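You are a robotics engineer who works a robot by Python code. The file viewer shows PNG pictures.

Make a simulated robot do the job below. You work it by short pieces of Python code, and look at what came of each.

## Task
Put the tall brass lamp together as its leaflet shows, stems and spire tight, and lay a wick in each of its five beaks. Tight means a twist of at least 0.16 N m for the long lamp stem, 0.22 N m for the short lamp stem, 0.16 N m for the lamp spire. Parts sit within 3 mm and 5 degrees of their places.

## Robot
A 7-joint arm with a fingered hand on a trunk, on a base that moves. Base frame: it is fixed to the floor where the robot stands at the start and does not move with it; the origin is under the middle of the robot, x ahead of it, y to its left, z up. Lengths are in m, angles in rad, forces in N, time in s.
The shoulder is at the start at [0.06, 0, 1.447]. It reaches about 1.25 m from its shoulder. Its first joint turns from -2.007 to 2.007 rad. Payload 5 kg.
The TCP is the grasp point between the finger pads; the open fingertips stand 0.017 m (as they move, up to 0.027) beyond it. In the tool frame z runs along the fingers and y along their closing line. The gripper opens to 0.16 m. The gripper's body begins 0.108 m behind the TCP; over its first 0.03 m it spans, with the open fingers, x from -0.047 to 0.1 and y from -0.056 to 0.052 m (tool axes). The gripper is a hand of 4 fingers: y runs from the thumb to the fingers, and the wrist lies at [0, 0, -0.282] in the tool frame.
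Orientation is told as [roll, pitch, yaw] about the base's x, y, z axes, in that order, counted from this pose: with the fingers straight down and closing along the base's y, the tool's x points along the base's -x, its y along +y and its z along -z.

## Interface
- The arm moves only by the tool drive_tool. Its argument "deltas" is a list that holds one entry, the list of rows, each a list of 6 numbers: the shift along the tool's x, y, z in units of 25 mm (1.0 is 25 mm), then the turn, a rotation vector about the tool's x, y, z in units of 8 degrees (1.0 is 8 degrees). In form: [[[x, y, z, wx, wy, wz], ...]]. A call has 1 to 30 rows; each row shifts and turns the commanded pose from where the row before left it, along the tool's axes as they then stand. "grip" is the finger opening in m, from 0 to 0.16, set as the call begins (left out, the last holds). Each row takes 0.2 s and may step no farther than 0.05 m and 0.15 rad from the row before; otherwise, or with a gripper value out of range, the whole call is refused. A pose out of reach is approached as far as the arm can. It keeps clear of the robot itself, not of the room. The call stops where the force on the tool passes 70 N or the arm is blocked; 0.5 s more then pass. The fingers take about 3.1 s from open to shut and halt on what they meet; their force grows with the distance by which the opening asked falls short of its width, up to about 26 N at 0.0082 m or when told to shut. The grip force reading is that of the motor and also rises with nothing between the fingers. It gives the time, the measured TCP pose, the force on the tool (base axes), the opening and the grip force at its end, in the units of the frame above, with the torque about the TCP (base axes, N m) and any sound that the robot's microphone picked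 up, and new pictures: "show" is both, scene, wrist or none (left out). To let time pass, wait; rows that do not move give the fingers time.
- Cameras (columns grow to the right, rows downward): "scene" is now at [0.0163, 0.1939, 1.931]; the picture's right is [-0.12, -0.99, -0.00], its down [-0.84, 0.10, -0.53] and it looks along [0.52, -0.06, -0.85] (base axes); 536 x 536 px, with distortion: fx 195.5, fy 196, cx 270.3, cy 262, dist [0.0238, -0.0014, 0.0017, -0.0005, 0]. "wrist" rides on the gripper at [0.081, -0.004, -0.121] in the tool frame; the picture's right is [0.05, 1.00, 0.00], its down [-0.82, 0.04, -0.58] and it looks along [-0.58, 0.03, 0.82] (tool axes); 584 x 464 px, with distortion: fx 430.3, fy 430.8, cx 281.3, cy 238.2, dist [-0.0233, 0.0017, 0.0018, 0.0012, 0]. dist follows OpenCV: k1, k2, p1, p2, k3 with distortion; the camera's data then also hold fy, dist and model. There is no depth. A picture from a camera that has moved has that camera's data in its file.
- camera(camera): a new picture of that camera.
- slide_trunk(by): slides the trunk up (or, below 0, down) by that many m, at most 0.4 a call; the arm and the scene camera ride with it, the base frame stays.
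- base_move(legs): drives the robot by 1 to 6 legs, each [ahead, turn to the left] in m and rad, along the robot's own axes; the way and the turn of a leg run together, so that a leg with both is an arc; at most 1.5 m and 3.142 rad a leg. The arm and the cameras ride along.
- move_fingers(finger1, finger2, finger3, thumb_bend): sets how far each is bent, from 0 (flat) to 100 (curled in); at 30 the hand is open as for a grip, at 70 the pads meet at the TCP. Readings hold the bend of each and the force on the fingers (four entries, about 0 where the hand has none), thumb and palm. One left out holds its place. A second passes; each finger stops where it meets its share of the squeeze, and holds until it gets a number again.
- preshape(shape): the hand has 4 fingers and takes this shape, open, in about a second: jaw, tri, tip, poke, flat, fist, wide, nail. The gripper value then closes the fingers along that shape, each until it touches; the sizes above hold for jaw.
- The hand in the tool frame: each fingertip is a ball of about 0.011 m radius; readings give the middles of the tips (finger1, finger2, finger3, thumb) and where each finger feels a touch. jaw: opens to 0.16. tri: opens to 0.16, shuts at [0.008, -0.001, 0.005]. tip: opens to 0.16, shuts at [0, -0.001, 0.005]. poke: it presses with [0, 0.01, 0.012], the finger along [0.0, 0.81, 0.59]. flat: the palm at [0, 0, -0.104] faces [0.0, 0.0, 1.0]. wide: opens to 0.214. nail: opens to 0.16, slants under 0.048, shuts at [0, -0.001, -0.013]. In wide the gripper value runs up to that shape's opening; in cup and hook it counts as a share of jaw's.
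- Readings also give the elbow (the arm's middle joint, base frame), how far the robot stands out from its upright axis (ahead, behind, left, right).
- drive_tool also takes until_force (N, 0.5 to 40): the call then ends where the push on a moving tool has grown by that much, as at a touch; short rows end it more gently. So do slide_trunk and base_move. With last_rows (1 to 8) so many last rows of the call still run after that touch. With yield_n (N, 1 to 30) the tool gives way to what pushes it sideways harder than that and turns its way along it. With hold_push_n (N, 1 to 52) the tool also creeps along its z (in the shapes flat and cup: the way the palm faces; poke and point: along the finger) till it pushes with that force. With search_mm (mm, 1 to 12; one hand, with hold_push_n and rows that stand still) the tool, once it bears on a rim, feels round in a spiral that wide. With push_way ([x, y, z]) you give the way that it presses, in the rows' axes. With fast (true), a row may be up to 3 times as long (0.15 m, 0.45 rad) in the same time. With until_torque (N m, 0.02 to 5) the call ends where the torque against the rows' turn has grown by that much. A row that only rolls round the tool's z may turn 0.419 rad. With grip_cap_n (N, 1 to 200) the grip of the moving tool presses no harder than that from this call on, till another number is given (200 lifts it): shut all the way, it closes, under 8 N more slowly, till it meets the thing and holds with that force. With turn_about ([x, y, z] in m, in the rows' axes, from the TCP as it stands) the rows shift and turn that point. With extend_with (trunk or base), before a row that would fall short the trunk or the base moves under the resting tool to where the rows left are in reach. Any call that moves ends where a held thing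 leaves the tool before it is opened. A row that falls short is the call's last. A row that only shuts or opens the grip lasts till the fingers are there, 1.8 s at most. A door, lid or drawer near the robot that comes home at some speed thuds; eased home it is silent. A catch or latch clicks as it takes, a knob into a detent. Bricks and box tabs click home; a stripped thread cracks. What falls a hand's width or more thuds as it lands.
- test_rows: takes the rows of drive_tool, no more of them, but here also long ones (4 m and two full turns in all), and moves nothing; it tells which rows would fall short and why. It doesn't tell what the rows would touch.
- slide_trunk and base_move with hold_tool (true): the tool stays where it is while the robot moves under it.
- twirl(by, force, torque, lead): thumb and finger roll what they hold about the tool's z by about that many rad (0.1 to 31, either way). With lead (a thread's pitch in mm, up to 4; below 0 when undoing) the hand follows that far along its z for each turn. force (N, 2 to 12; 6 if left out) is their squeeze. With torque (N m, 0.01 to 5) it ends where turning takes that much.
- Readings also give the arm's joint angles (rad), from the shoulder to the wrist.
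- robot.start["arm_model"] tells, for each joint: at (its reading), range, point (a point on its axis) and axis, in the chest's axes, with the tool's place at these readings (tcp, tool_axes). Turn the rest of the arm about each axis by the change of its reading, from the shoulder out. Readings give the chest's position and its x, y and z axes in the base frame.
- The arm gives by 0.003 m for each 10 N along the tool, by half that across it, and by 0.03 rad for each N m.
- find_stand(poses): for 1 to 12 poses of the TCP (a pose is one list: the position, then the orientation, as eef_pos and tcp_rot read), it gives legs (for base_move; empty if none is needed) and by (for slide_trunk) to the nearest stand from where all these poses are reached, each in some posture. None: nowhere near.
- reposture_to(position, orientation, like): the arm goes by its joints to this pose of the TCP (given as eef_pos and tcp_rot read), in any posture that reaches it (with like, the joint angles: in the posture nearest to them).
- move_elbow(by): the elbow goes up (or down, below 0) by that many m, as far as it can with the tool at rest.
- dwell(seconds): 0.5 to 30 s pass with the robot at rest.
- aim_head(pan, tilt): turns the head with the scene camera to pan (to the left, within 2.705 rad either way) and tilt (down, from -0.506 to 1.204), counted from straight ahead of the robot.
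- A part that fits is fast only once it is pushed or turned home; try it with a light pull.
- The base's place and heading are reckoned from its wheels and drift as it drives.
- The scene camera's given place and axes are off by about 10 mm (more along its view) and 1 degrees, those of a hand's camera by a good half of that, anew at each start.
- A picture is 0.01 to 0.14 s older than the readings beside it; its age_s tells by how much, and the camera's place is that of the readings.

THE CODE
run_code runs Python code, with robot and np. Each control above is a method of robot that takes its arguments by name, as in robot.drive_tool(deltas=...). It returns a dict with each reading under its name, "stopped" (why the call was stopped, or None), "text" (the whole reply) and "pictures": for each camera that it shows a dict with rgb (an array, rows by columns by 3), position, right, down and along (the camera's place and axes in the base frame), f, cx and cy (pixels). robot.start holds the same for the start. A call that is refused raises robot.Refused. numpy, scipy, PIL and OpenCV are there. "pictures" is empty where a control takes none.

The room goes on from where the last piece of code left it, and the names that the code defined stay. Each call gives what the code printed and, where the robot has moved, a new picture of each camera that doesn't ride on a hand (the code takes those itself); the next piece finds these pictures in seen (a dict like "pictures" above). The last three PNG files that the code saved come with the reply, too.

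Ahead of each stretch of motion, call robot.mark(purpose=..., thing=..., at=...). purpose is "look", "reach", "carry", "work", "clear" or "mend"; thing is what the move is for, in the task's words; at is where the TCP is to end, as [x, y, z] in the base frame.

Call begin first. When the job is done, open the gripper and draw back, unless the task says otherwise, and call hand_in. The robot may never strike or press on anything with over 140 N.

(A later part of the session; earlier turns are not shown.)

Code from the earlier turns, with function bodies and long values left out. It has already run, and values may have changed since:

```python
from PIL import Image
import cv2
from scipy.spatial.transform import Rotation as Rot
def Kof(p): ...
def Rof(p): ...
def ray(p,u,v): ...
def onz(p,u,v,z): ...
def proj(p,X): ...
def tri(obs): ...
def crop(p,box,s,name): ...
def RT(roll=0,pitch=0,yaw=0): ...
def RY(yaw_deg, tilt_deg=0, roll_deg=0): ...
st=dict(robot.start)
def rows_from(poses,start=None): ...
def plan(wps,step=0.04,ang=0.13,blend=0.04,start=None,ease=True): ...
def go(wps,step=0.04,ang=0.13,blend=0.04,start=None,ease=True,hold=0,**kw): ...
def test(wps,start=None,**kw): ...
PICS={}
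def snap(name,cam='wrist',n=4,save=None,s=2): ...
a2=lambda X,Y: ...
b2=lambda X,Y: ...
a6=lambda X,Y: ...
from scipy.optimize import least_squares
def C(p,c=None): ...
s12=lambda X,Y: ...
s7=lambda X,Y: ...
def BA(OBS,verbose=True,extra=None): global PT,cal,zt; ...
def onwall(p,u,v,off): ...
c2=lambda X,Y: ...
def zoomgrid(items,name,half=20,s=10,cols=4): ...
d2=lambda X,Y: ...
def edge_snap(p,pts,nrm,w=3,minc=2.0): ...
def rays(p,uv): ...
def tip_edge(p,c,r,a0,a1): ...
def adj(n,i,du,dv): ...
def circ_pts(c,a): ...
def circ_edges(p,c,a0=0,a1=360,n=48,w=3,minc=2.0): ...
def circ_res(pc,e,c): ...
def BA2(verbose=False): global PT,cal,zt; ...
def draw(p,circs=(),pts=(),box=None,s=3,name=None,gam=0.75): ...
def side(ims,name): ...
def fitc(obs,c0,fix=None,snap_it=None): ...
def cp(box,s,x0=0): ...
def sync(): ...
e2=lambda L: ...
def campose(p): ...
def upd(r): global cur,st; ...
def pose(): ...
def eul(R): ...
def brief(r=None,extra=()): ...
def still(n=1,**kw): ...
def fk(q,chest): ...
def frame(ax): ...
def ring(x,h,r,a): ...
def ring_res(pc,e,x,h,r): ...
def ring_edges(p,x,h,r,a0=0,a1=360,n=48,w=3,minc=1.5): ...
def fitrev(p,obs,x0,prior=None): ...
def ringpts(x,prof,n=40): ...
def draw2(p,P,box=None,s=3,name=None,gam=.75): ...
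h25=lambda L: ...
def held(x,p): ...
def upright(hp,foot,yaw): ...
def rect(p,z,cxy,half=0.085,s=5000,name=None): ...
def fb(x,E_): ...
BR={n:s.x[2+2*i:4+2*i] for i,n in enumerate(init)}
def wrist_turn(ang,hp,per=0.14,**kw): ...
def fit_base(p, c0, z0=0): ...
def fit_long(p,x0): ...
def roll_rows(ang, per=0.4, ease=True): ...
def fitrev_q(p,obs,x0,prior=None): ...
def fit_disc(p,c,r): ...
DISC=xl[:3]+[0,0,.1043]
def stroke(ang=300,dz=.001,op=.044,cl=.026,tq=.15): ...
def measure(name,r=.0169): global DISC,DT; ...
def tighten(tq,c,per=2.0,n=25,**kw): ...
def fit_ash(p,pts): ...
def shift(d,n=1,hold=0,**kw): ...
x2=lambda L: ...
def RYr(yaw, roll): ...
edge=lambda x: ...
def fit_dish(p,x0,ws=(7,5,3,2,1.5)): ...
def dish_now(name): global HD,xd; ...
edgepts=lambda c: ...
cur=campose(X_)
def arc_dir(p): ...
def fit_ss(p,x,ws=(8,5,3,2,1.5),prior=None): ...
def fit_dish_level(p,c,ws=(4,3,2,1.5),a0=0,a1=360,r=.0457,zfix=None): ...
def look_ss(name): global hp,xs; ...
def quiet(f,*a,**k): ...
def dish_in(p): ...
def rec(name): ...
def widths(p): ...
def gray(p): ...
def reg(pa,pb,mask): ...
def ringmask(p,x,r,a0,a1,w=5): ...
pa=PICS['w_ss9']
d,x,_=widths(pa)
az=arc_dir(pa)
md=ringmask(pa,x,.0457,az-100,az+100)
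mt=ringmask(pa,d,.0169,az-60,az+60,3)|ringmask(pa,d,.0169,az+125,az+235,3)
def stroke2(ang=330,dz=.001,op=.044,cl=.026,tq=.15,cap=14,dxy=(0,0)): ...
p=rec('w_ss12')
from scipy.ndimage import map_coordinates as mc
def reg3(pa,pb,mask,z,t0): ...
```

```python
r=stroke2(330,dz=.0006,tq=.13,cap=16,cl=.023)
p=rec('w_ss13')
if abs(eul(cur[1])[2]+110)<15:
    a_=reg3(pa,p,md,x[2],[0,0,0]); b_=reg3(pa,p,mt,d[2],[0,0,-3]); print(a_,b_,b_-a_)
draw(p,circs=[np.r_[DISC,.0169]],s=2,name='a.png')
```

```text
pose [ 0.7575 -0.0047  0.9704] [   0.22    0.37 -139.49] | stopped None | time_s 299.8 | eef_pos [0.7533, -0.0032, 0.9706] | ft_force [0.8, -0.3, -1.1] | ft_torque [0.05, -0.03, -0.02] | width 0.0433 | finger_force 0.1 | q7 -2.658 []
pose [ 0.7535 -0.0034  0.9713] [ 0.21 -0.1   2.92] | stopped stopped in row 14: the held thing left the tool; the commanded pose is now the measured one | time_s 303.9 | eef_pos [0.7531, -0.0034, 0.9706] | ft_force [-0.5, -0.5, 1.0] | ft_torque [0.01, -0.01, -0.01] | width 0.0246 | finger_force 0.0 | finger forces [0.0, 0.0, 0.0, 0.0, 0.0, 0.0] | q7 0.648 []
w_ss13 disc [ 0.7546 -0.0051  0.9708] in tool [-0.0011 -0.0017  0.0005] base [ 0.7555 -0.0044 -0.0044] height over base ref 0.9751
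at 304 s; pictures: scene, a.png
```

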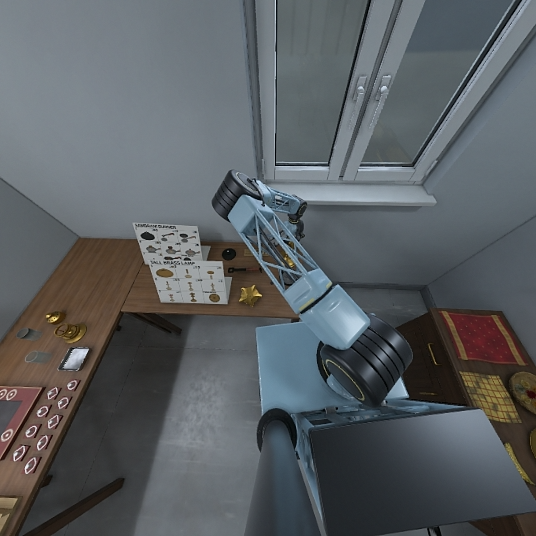

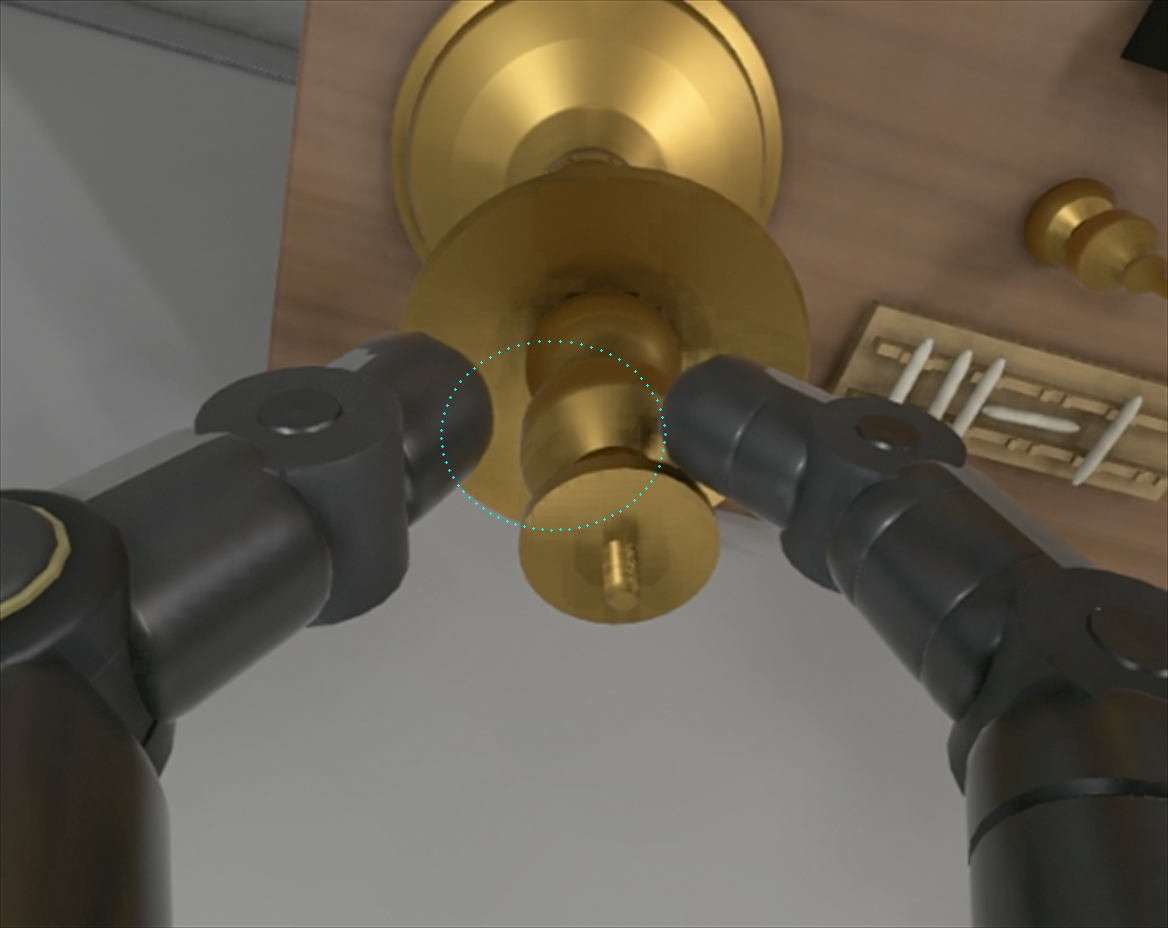

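```python
print(st['text'])
p=snap('w_ss14',save='a.png'); tp,R=campose(p)
c=onz(C(p),620/2,546/2,.966); print(c)
d2=fit_disc(p,c,.0169); print('disc',d2,R.T@(d2-tp))
c=onz(C(p),587/2,150/2,BR['rim'][0]); print(c,BR)
b=fit_base(p,c[:2],-.002); print('base',b)
draw(p,circs=[np.r_[d2,.0169],np.r_[b[0],b[1],BR['rim'][0]+b[2],BR['rim'][1]]],s=2,name='a.png')
q=snap('s_ss14','scene'); crop(q,(220,180,340,320),8,'b.png')
```

```text
time_s: 303.9
eef_pos: [0.7531, -0.0034, 0.9706]
tcp_rot: [0.002, -0.002, 0.052]
ft_force: [-0.5, -0.5, 1.0]
ft_torque: [0.01, -0.01, -0.01]
width: 0.0246
finger_force: 0.0
shape: tip
bend: [2.0, 62.0, 2.0, 64.0]
finger forces: [0.0, 0.0, 0.0, 0.0, 0.0, 0.0]
fingertips: [[0.0298, 0.123, -0.0135], [0.0, 0.0257, 0.0072], [-0.0299, 0.1226, -0.0132], [-0.0004, -0.0232, 0.0044]]
joint angles: [-0.585, 1.326, -0.86, 1.639, -1.829, -0.866, 0.648]
elbow: [0.4876, 0.245, 1.5422]
joints allow a turn about the tool's z of: [2.269, -4.189]
trunk travel left (down, up): [-0.804, 0.186]
robot x, y, heading: [-0.0012, 0.0033, -0.001]
stands out: [0.819, 0.31, 0.35, 0.35]
chest position: [-0.0001, -0.0009, 1.4486]
chest axes: [[1.0, -0.0005, -0.0004], [0.0005, 1.0, 0.0002], [0.0004, -0.0002, 1.0]]
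head pan, tilt: [-0.12, 1.014]
stopped in row 14: the held thing left the tool; the commanded pose is now the measured one
[0.7776 0.009  0.966 ]
disc [0.7761 0.0082 0.9692] [-0.0232  0.0105  0.0022]
[0.7657 0.0068 0.7525] {'cone': array([0.7713, 0.0294]), 'dome': array([0.767, 0.049]), 'step': array([0.7536, 0.0658]), 'rim': array([0.7525, 0.0726])}
base [0.7743 0.007  0.0006]
at 304 s; pictures: a.png, b.png
```

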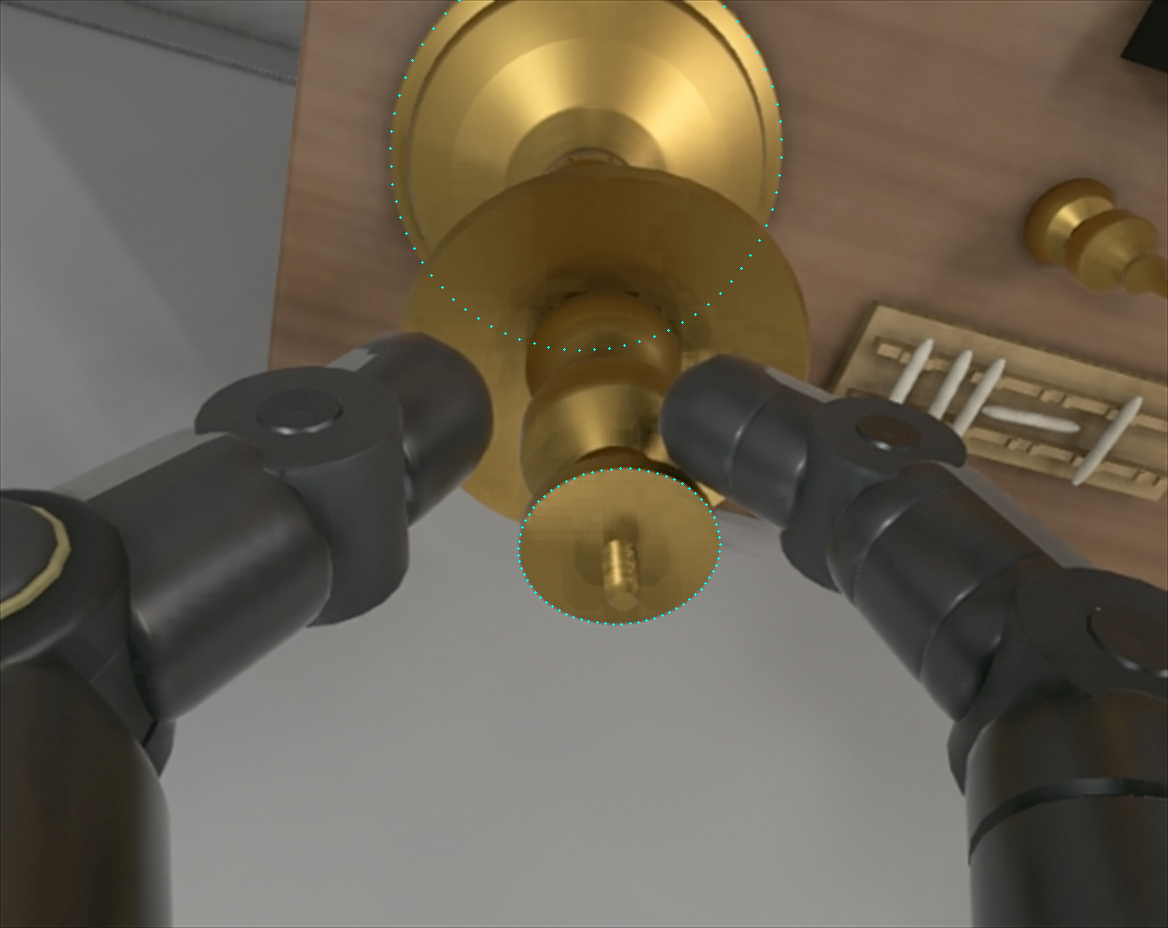

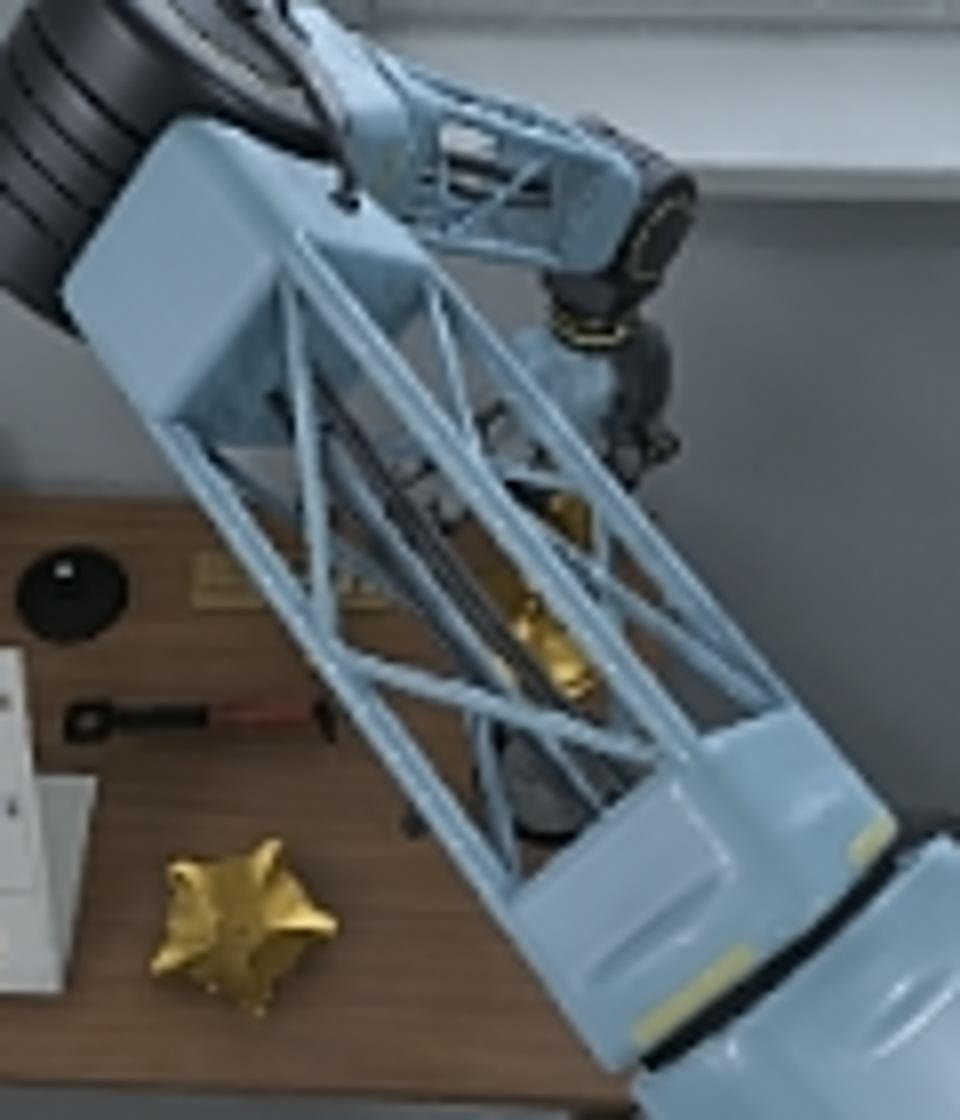

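```python
LAMP=np.array([0.7750,0.0078])
robot.mark(purpose='mend',thing='short lamp stem',at=[0.7752,0.0082,0.972])
dt=R.T@(d2-tp); print(dt)
rows=[[0.]*6,[0,.005/.025,0,0,0,0],[-.003/.025,.0045/.025,0,0,0,0],[-.008/.025,.0015/.025,-.0006/.025,0,0,0],[-.008/.025,0,0,0,0,0],[-.0035/.025,0,0,0,0,0],[0.]*6]
r=upd(robot.drive_tool(deltas=[rows],grip=.044,grip_cap_n=200)); brief()
DT=np.array([-.0007,-.0005,.0028]); p=rec('w_ss15'); draw(p,circs=[np.r_[DISC,.0169]],s=2,name='a.png'); print(st['fingertips'])
```

```text
[-0.0232  0.0105  0.0022]
pose [0.7742 0.0098 0.9712] [ 0.12 -0.02  2.99] | stopped None | time_s 305.9 | eef_pos [0.7748, 0.0113, 0.9706] | ft_force [0.3, -0.5, 0.0] | ft_torque [0.08, 0.02, -0.02] | width 0.0443 | finger_force 0.0 | q7 0.714 []
w_ss15 disc [0.7759 0.0083 0.9685] in tool [-0.0016 -0.0015  0.0028] base [ 0.7742  0.0072 -0.0011] height over base ref 0.9696
[[0.0306, 0.1224, -0.0129], [-0.0003, 0.033, 0.0057], [-0.0305, 0.1253, -0.0147], [0.0004, -0.0351, 0.0033]]
at 306 s; pictures: scene, a.png
```

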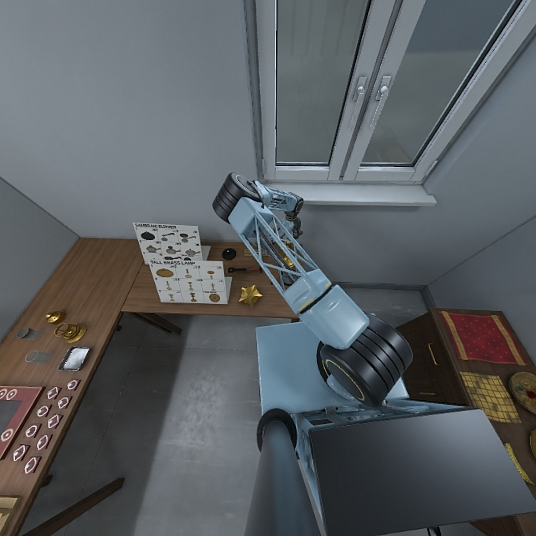

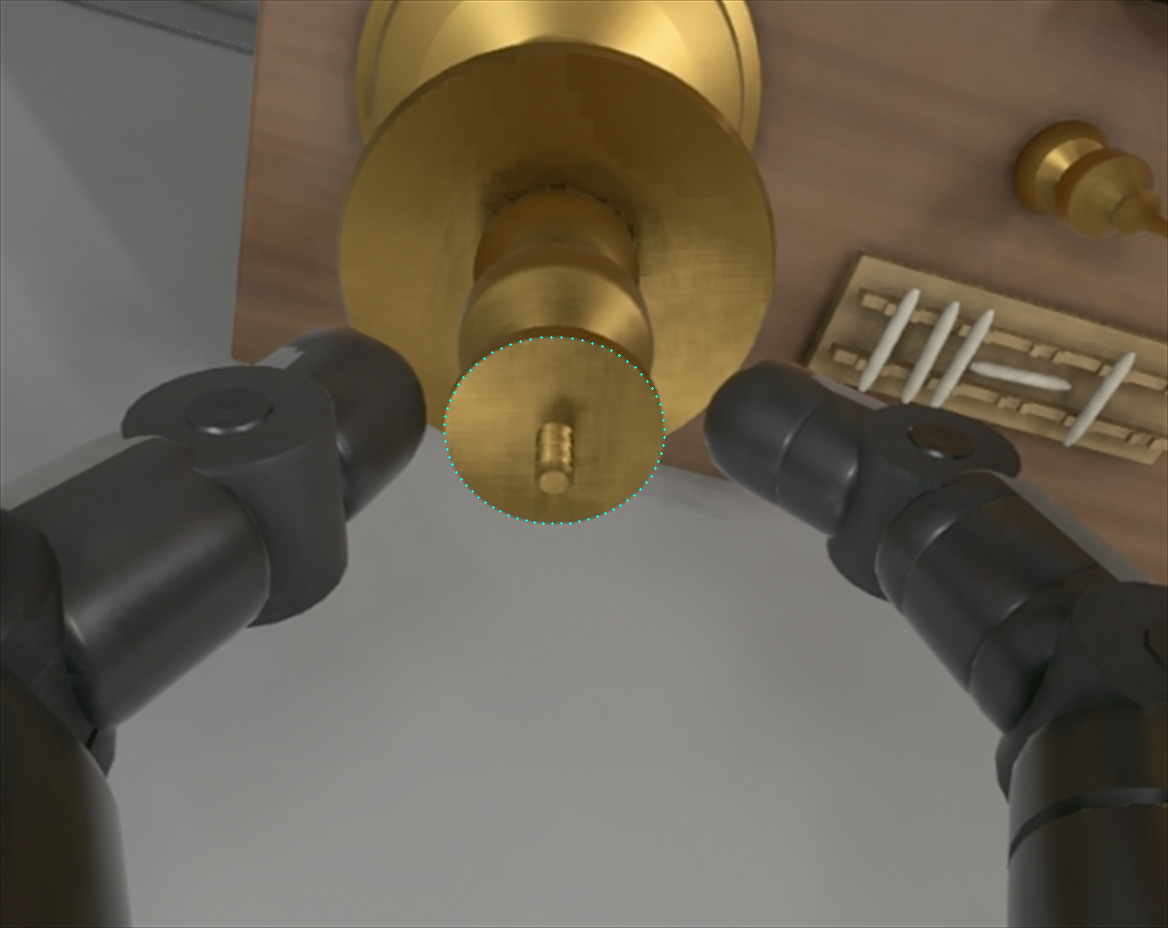

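```python
robot.mark(purpose='work',thing='short lamp stem',at=[0.7752,0.0082,0.971])
r=upd(robot.drive_tool(deltas=[[[-.0008/.025,-.0016/.025,0,0,0,0]]+[[0.]*6]*5],grip=.016)); brief(extra=('finger forces','mean force','fingertips','touch'))
DT=np.array([-.0007,0,.0028]); p=rec('w_ss16'); draw(p,circs=[np.r_[DISC,.0169]],s=2,name='a.png')
```

```text
pose [0.7746 0.0092 0.9698] [ 0.08 -0.11  3.12] | stopped None | time_s 308.2 | eef_pos [0.773, 0.0092, 0.9695] | ft_force [-0.8, -2.7, -1.3] | ft_torque [-0.07, 0.0, 0.01] | width 0.0302 | finger_force 26.5 | finger forces [0.0, 22.3, 0.0, 0.0, 24.0, 0.0] | mean force [-0.67, -1.16, -0.09] | fingertips [[0.0295, 0.1025, 0.0014], [-0.0002, 0.0239, 0.0046], [-0.0299, 0.0965, 0.0046], [0.0001, -0.0272, 0.0039]] | touch [None, [-0.0001, 0.0173, 0.0036], None, [0.0005, -0.0176, 0.0038]] | q7 0.712 []
w_ss16 disc [0.7761 0.0091 0.9681] in tool [-0.0015 -0.0002  0.0017] base [ 0.7749  0.0082 -0.0009] height over base ref 0.969
at 308 s; pictures: scene, a.png
```

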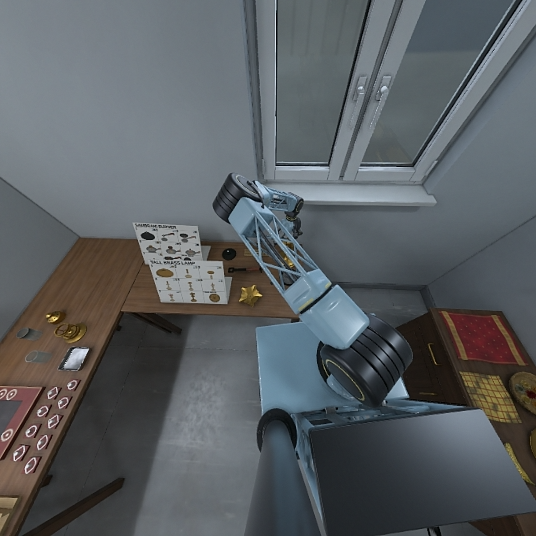

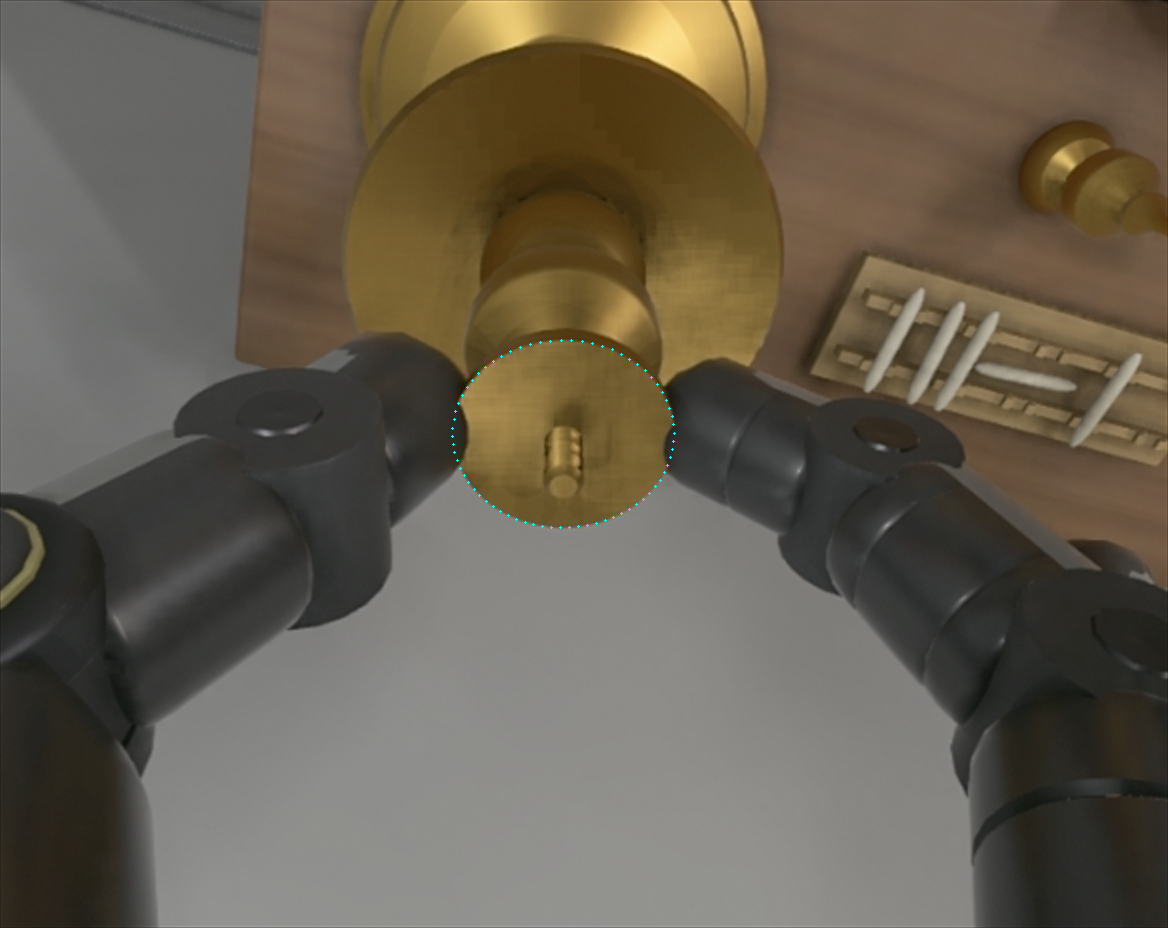

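```python
r=tighten(.28,[0,-.0001],per=1.8,n=15); print(r['touch'],r['fingertips'])
p=rec('w_ss17'); draw(p,circs=[np.r_[DISC,.0169]],s=2,name='a.png')
```

```text
pose [0.7746 0.0091 0.9693] [-0.3  -0.03 -3.52] | stopped stopped in row 5: the torque grew by the amount asked; the commanded pose is now the measured one | time_s 310.1 | eef_pos [0.7742, 0.009, 0.9697] | ft_force [-1.2, -1.9, -0.1] | ft_torque [-0.1, 0.0, 0.23] | width 0.0296 | finger_force 25.3 | finger forces [0.0, 21.8, 0.0, 0.0, 23.7, 0.0] | q7 0.831 []
torque about the axis 0.23010809621396294
[None, [0.0001, 0.017, 0.0029], None, [-0.0012, -0.0169, 0.0026]] [[0.0303, 0.0958, 0.0041], [0.0002, 0.0233, 0.0047], [-0.0295, 0.0942, 0.0043], [0.0004, -0.0262, 0.0055]]
w_ss17 disc [0.7756 0.0089 0.9679] in tool [-0.0009 -0.0001  0.0014] base [ 0.7744  0.0079 -0.0012] height over base ref 0.969
at 310 s; pictures: scene, a.png
```

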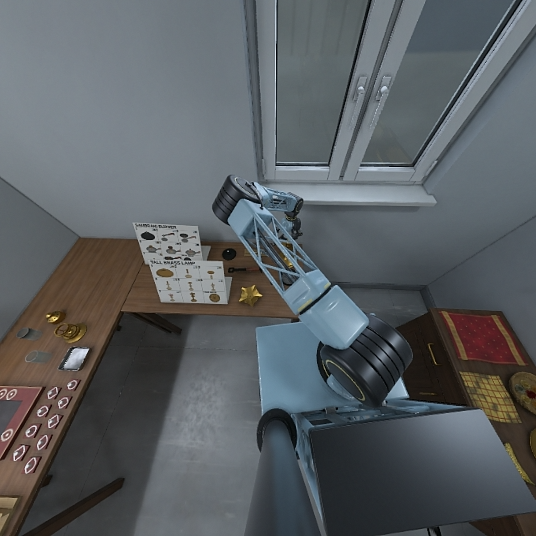

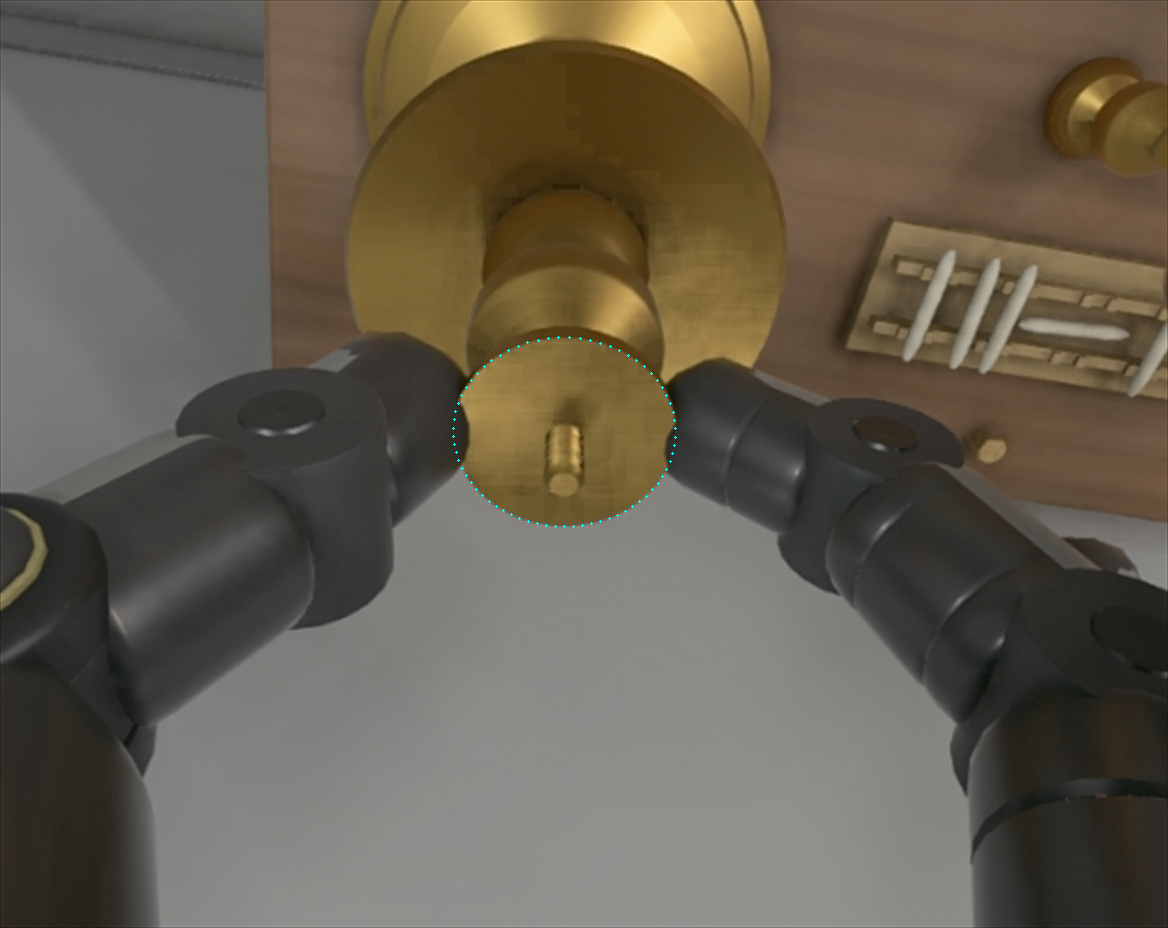

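```python
r=upd(robot.drive_tool(deltas=[[[0,0,0,0,0,1.1/8]]*2],turn_about=[0.,-.0001,0.])); brief(extra=('finger forces','touch'))
p=rec('w_ss18')
```

```text
pose [0.7748 0.0094 0.9697] [-0.29  0.09 -5.21] | stopped None | time_s 310.9 | eef_pos [0.7744, 0.009, 0.9697] | ft_force [-0.1, -1.5, 0.2] | ft_torque [-0.15, 0.0, 0.31] | width 0.0296 | finger_force 26.0 | finger forces [0.0, 22.0, 0.0, 0.0, 23.2, 0.1] | touch [None, [0.0003, 0.0175, 0.0028], None, [-0.0009, -0.0173, 0.0035]] | q7 0.862 []
w_ss18 disc [0.7755 0.0092 0.9683] in tool [-0.0007 -0.0001  0.0015] base [ 0.7742  0.0088 -0.0005] height over base ref 0.9687
at 311 s; pictures: scene
```

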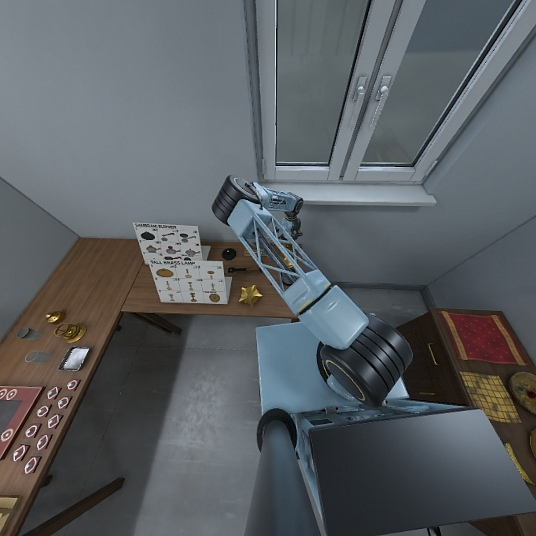

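```python
ims=[]
for k,p in PICS.items():
    if p['rgb'].shape[1]!=584: continue
    c=C(p); v=(np.array([0.5261,0.2877,0.755])-c['position'])@Rof(c)
    if v[2]<=0.05: continue
    q=proj(c,np.array([[0.5261,0.2877,0.755]]))[0]
    if 20<q[0]<564 and 20<q[1]<444:
        print(k,q.round(0),v.round(3),np.round(c['position'],3)); h=int(430*.095/v[2])
        t=draw(p,box=(q[0]-h,q[1]-h,q[0]+h,q[1]+h),s=260/h); cv2.putText(t,k,(5,20),0,.7,(255,255,255),2); ims.append(cv2.resize(t,(520,520)))
while len(ims)%3: ims.append(np.zeros_like(ims[0]))
Image.fromarray(np.vstack([np.hstack(ims[i:i+3]) for i in range(0,len(ims),3)])).save('a.png')
```

```text
A [472. 116.] [ 0.204 -0.131  0.459] [0.384 0.076 1.208]
B [67. 27.] [-0.223 -0.22   0.442] [0.258 0.395 1.213]
H [449. 402.] [0.169 0.164 0.431] [ 0.776 -0.046  1.014]
M [508. 407.] [0.225 0.167 0.426] [ 0.805 -0.055  1.009]
N [137. 428.] [-0.152  0.2    0.45 ] [ 0.86  -0.012  1.009]
O [134. 429.] [-0.154  0.2    0.448] [ 0.859 -0.012  1.007]
P0 [135. 432.] [-0.153  0.202  0.447] [ 0.859 -0.011  1.006]
P1 [136. 433.] [-0.152  0.202  0.447] [ 0.86  -0.011  1.005]
Q [137. 433.] [-0.151  0.203  0.446] [ 0.861 -0.009  1.005]
Q2 [138. 433.] [-0.149  0.203  0.446] [ 0.861 -0.008  1.005]
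Y [524. 410.] [0.161 0.113 0.283] [ 0.434 -0.001  0.92 ]
at 311 s; pictures: none, as the robot has not moved
```

```python
sel=[ims[i] for i in (0,1,2,3,7,10)]
Image.fromarray(np.vstack([np.hstack(sel[:3]),np.hstack(sel[3:])])).save('b.png')
import os; print(os.getcwd())
```

```text
/workdir/runs/start0
at 311 s; pictures: b.png
```

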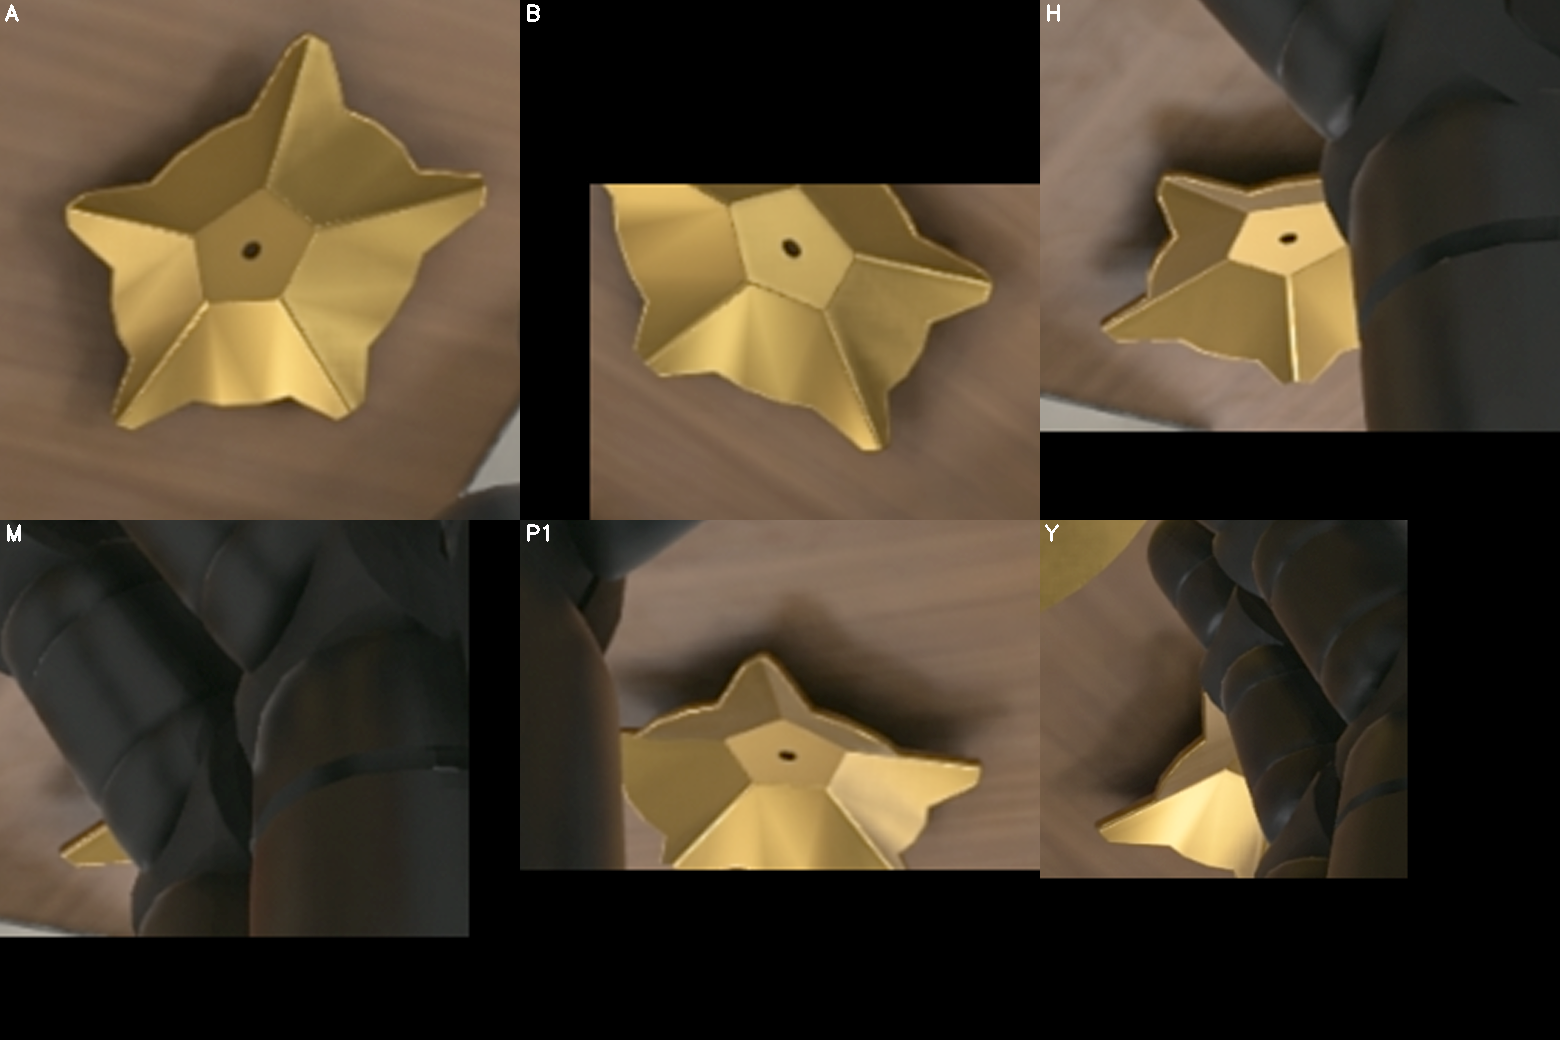

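```python
robot.mark(purpose='clear',thing='short lamp stem',at=[0.77,0.012,1.012])
r=go([([0.7745,0.009,0.9705],None)],hold=2,ease=False,grip=.06)
robot.mark(purpose='reach',thing='star bowl',at=[0.528,0.25,0.86])
r=go([([0.772,0.010,1.015],None),([0.68,0.09,1.0],RY(30)),([0.531,0.245,0.865],RY(96.5))],step=.04,ang=.14,blend=.025,grip=.15)
r=upd(robot.preshape(shape='jaw')); brief(extra=('fingertips',))
p=snap('w_sb0',save='a.png')
```

```text
pose [0.7768 0.0093 0.9686] [ 0.01  0.03 -5.82] | stopped None | time_s 313.8 | eef_pos [0.7743, 0.0078, 0.9684] | ft_force [-0.8, 0.6, 1.0] | ft_torque [0.01, -0.02, 0.01] | width 0.0599 | finger_force 0.0 | q7 0.869 []
pose [0.5293 0.2449 0.8625] [-0.14  0.53 96.27] | stopped None | time_s 317.4 | eef_pos [0.5283, 0.2451, 0.8614] | ft_force [0.2, 0.6, 0.0] | ft_torque [0.0, 0.0, 0.01] | width 0.1492 | finger_force 0.0 | q7 -1.011 []
pose [0.5295 0.2448 0.8628] [-0.12  0.45 96.16] | stopped None | time_s 318.3 | eef_pos [0.5285, 0.2449, 0.8616] | ft_force [-0.2, -0.7, 0.5] | ft_torque [0.02, 0.01, 0.0] | width 0.1596 | finger_force 0.1 | fingertips [[0.0297, 0.0918, 0.0057], [0.0001, 0.0906, 0.0058], [-0.0301, 0.0897, 0.0077], [0.0001, -0.0926, 0.0039]] | q7 -1.009 []
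at 318 s; pictures: scene, a.png
```

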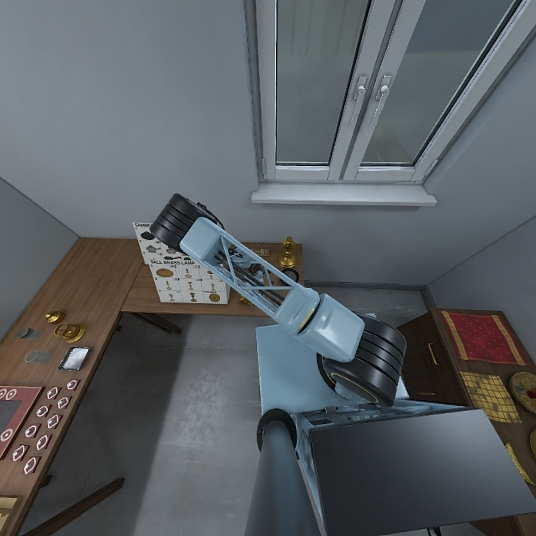

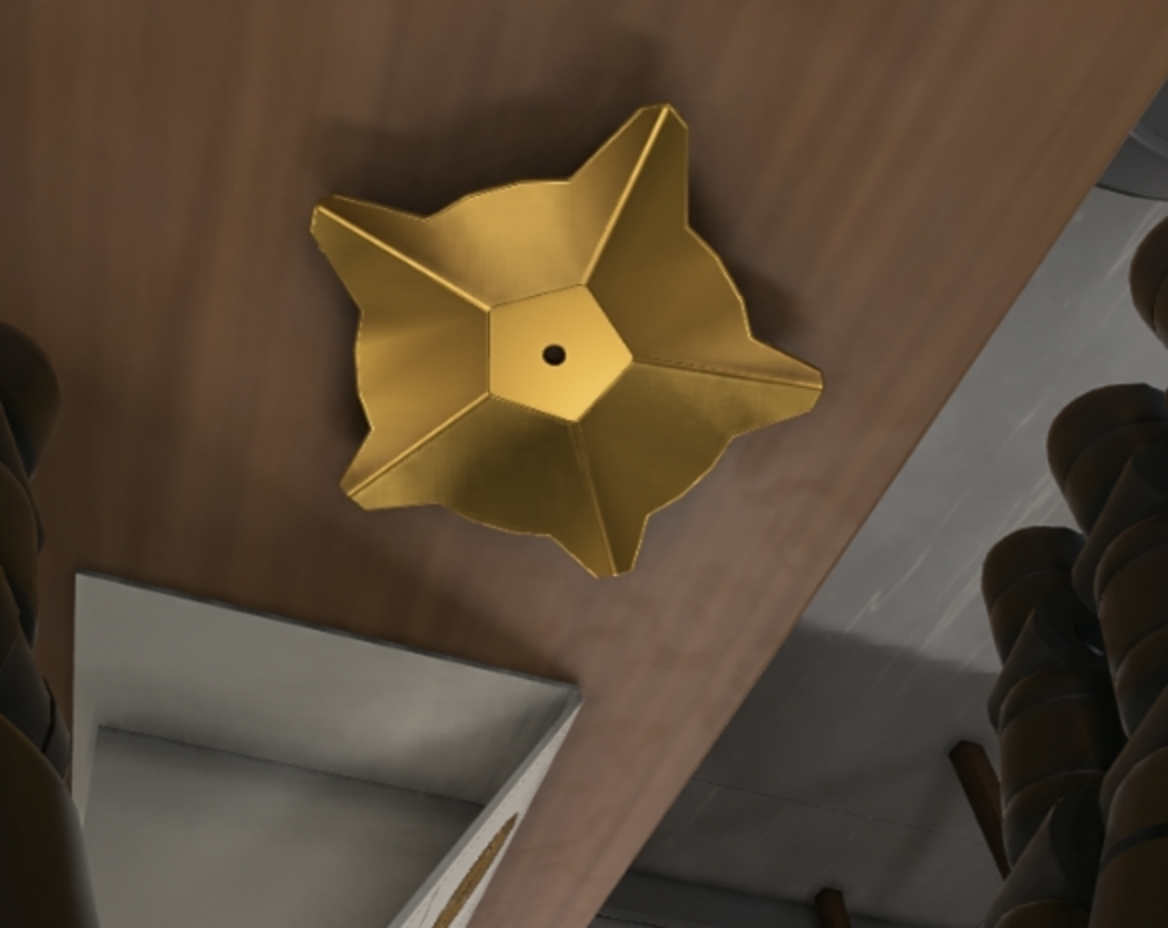

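```python
p=PICS['w_sb0']; pc=C(p)
# order: B (fingers' side), then by increasing base azimuth
obsB=dict(hole=[(554,355)],
 pent=[(633,361),(583,284),(490,308),(490,394),(576,422)],
 tip=[(821,386),(666,107),(319,208),(349,496),(615,575)],
 rimP=[(751,338),(571,181),(362,312),(440,504),(648,516)],
 rimM=[(733,437),(689,228),(425,219),(371,429),(551,536)],
 tcP=[(820,372),(643,108),(311,232),(365,509),(633,570)],
 tcM=[(811,409),(687,127),(333,196),(341,485),(598,577)])
def bowl_pts(c,phi,s,Rm=np.eye(3)):
    rp,rt,ht,rr,ar,hr,rc,ac,hc=s; k=phi+np.arange(5)*2*np.pi/5
    f=lambda r,a,h: np.c_[r*np.cos(k+a),r*np.sin(k+a),np.full(5,h)]@Rm.T+c
    return dict(hole=np.array([c]),pent=f(rp,0,0),tip=f(rt,0,ht),rimP=f(rr,ar,hr),rimM=f(rr,-ar,hr),tcP=f(rc,ac,hc),tcM=f(rc,-ac,hc))
def f(x):
    P=bowl_pts(np.r_[x[:2],.743],x[2],x[3:]); return np.concatenate([(proj(pc,P[k])-(np.array(obsB[k])/2-.25)).ravel() for k in obsB])
s=least_squares(f,[.526,.288,np.radians(186),.021,.075,.018,.052,.3,.025,.073,.07,.022]); print(s.x.round(4),np.degrees(s.x[[2,7,10]]),np.abs(s.fun).mean(),np.abs(s.fun).max())
BOWL_S=s.x[3:]; BOWL_C=np.r_[s.x[:2],.743]; BOWL_PHI=s.x[2]
# rim arcs
for h in (.022,.026,.030):
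    print(h,[np.linalg.norm(onz(pc,u/2-.25,v/2-.25,.743+h)[:2]-BOWL_C[:2]).round(4) for u,v in [(724,268),(495,187),(356,365),(495,528),(695,485)]])
P=bowl_pts(BOWL_C,BOWL_PHI,BOWL_S); draw2(p,np.vstack(list(P.values())+[circ_pts([BOWL_C[0],BOWL_C[1],.743+BOWL_S[5],BOWL_S[3]],np.linspace(0,6.283,90))]),(140,40,430,300),4,'a.png')
```

```text
[0.5252 0.2904 3.2607 0.0236 0.0764 0.0125 0.0554 0.2903 0.016  0.0748 0.0772 0.0146] [186.822   16.6323   4.4253] 0.3777767576011867 1.2125112729602279
0.022 [np.float64(0.0557), np.float64(0.0571), np.float64(0.0539), np.float64(0.0507), np.float64(0.0518)]
0.026 [np.float64(0.0561), np.float64(0.0581), np.float64(0.0531), np.float64(0.0476), np.float64(0.0496)]
0.03 [np.float64(0.0566), np.float64(0.0592), np.float64(0.0525), np.float64(0.0446), np.float64(0.0475)]
at 318 s; pictures: a.png
```

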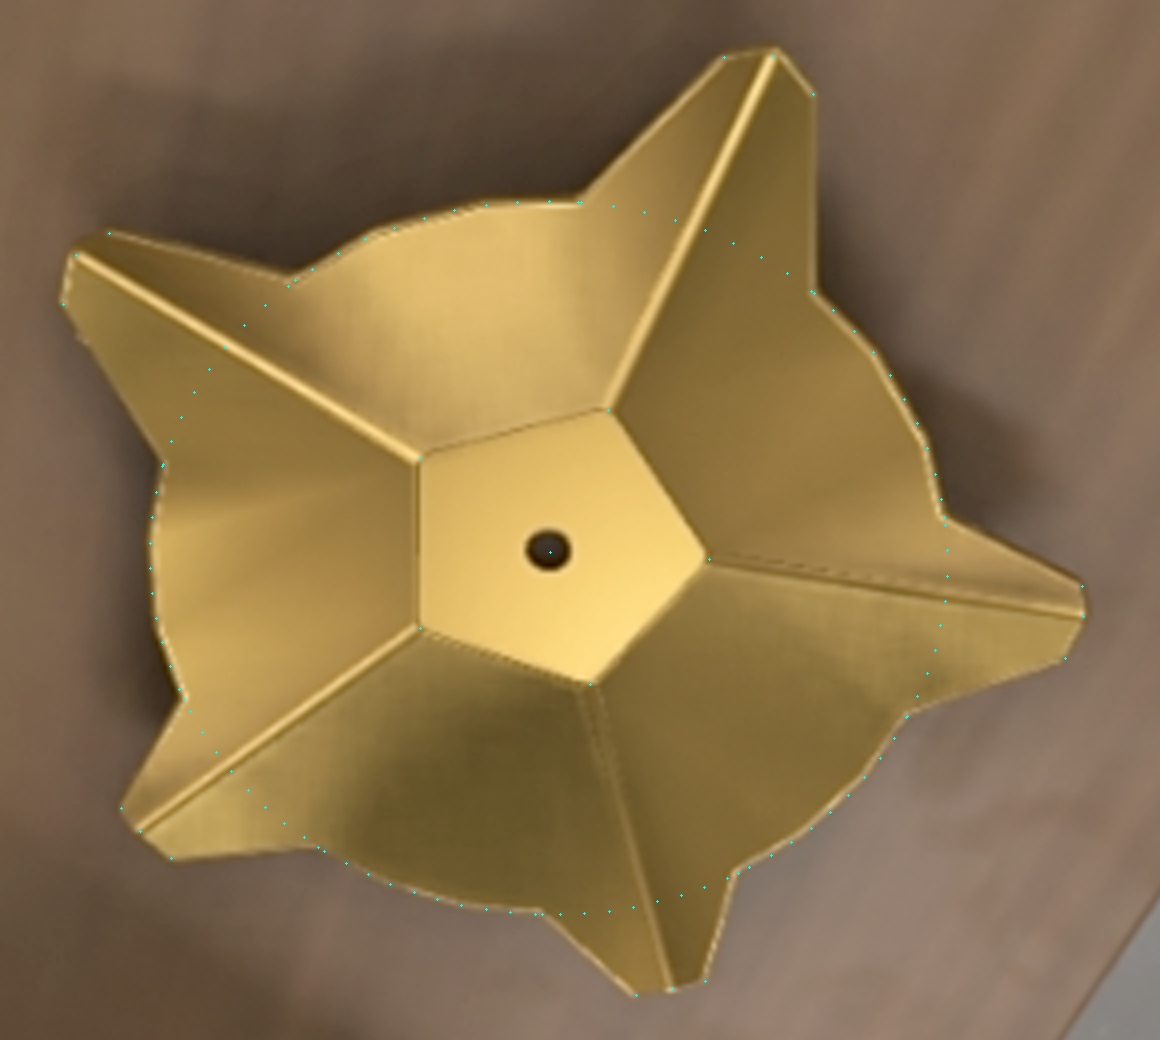

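```python
Rb=RY(96.8); cb=np.array([0.5254,0.2890])
tcp=cb+.0045*Rb[:2,1]
robot.mark(purpose='reach',thing='star bowl',at=[float(tcp[0]),float(tcp[1]),0.759])
r=go([([tcp[0],tcp[1]-.003,0.81],Rb),([tcp[0],tcp[1],0.782],Rb)],step=.025,blend=.015,hold=1)
def fit_bowl(p,c,phi,Rm=np.eye(3),free=False,ws=(6,4,2.5,1.5),ret=False):
    # edge fit of the bowl's outline and floor; returns centre, phi, rotation
    pc=C(p); x=np.zeros(6); c=np.array(c,float)
    def segs(x):
        Rx=Rot.from_rotvec([x[4],x[5],0]).as_matrix()@Rm; P=bowl_pts(c+x[:3],phi+x[3],BOWL_S,Rx); A=[];B=[]
        for i in range(5):
            j=(i+1)%5
            for a,b in ((P['pent'][i],P['pent'][j]),(P['rimP'][i],P['tcP'][i]),(P['rimM'][i],P['tcM'][i])):
                for t in np.linspace(.15,.85,6): A.append(a+(b-a)*t); B.append(a+(b-a)*(t+.02))
            for t in np.linspace(.33,.93,8):
                g=lambda t: c+x[:3]+Rx@np.array([BOWL_S[3]*np.cos(phi+x[3]+i*1.2566+t),BOWL_S[3]*np.sin(phi+x[3]+i*1.2566+t),BOWL_S[5]])
                A.append(g(t)); B.append(g(t+.01))
        return proj(pc,np.array(A)),proj(pc,np.array(B)),Rx
    G=cv2.GaussianBlur(gray(p),(0,0),.8)
    for w in ws:
        q,q2,_=segs(x); t=q2-q; t/=np.linalg.norm(t,axis=1)[:,None]; n=np.c_[t[:,1],-t[:,0]]
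        s_=np.arange(-w,w+.01,.1); S=q[:,None,:]+s_[None,:,None]*n[:,None,:]
        V=mc(G,[S[...,1],S[...,0]],order=3,mode='nearest'); D=np.abs(np.gradient(V,axis=1))*10; k=D.argmax(1)
        ok=(D.max(1)>2)&(k>0)&(k<len(s_)-1)&(q[:,0]>3)&(q[:,0]<580)&(q[:,1]>3)&(q[:,1]<460)
        e=q+s_[k][:,None]*n
        def f(x):
            return np.r_[((segs(x)[0]-e)*n).sum(1)[ok],x[4:]/(1 if free else .001)]
        so=least_squares(f,x,loss='cauchy',f_scale=.6,x_scale=[.001,.001,.001,.01,.01,.01]); x=so.x
    Rx=segs(x)[2]; tp,R=campose(p)
    print('bowl',(c+x[:3]).round(4),'phi',np.degrees(phi+x[3]).round(1),'normal',Rx[:,2].round(3),'n',ok.sum(),'res',np.median(np.abs(so.fun)).round(2),'in tool',(R.T@(c+x[:3]-tp)).round(4),(R.T@Rx[:,2]).round(3))
    return c+x[:3],phi+x[3],Rx
def show_bowl(p,b,name='a.png',box=None,s=2):
    P=bowl_pts(b[0],b[1],BOWL_S,b[2]); t=draw(p,pts=np.vstack(list(P.values())),box=box,s=s,name=name); return t
b0=fit_bowl(PICS['w_sb0'],BOWL_C,BOWL_PHI)
p=snap('w_sb1'); b1=fit_bowl(p,BOWL_C,BOWL_PHI); show_bowl(p,b1)
```

```text
pose [0.5188 0.2884 0.7843] [ 0.11 -0.21 97.32] | stopped None | time_s 319.9 | eef_pos [0.5174, 0.2884, 0.7854] | ft_force [1.0, 0.7, 0.7] | ft_torque [0.0, -0.02, 0.01] | width 0.1596 | finger_force 0.1 | q7 -0.986 []
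bowl [0.5253 0.29   0.7435] phi 186.7 normal [0. 0. 1.] n 119 res 0.23 in tool [-0.0463 -0.0004  0.1189] [ 0.008 -0.002 -1.   ]
bowl [0.524  0.2904 0.7413] phi 186.8 normal [-0.  0.  1.] n 107 res 0.45 in tool [-0.0012 -0.0055  0.043 ] [-0.004  0.002 -1.   ]
at 320 s; pictures: scene, a.png
```

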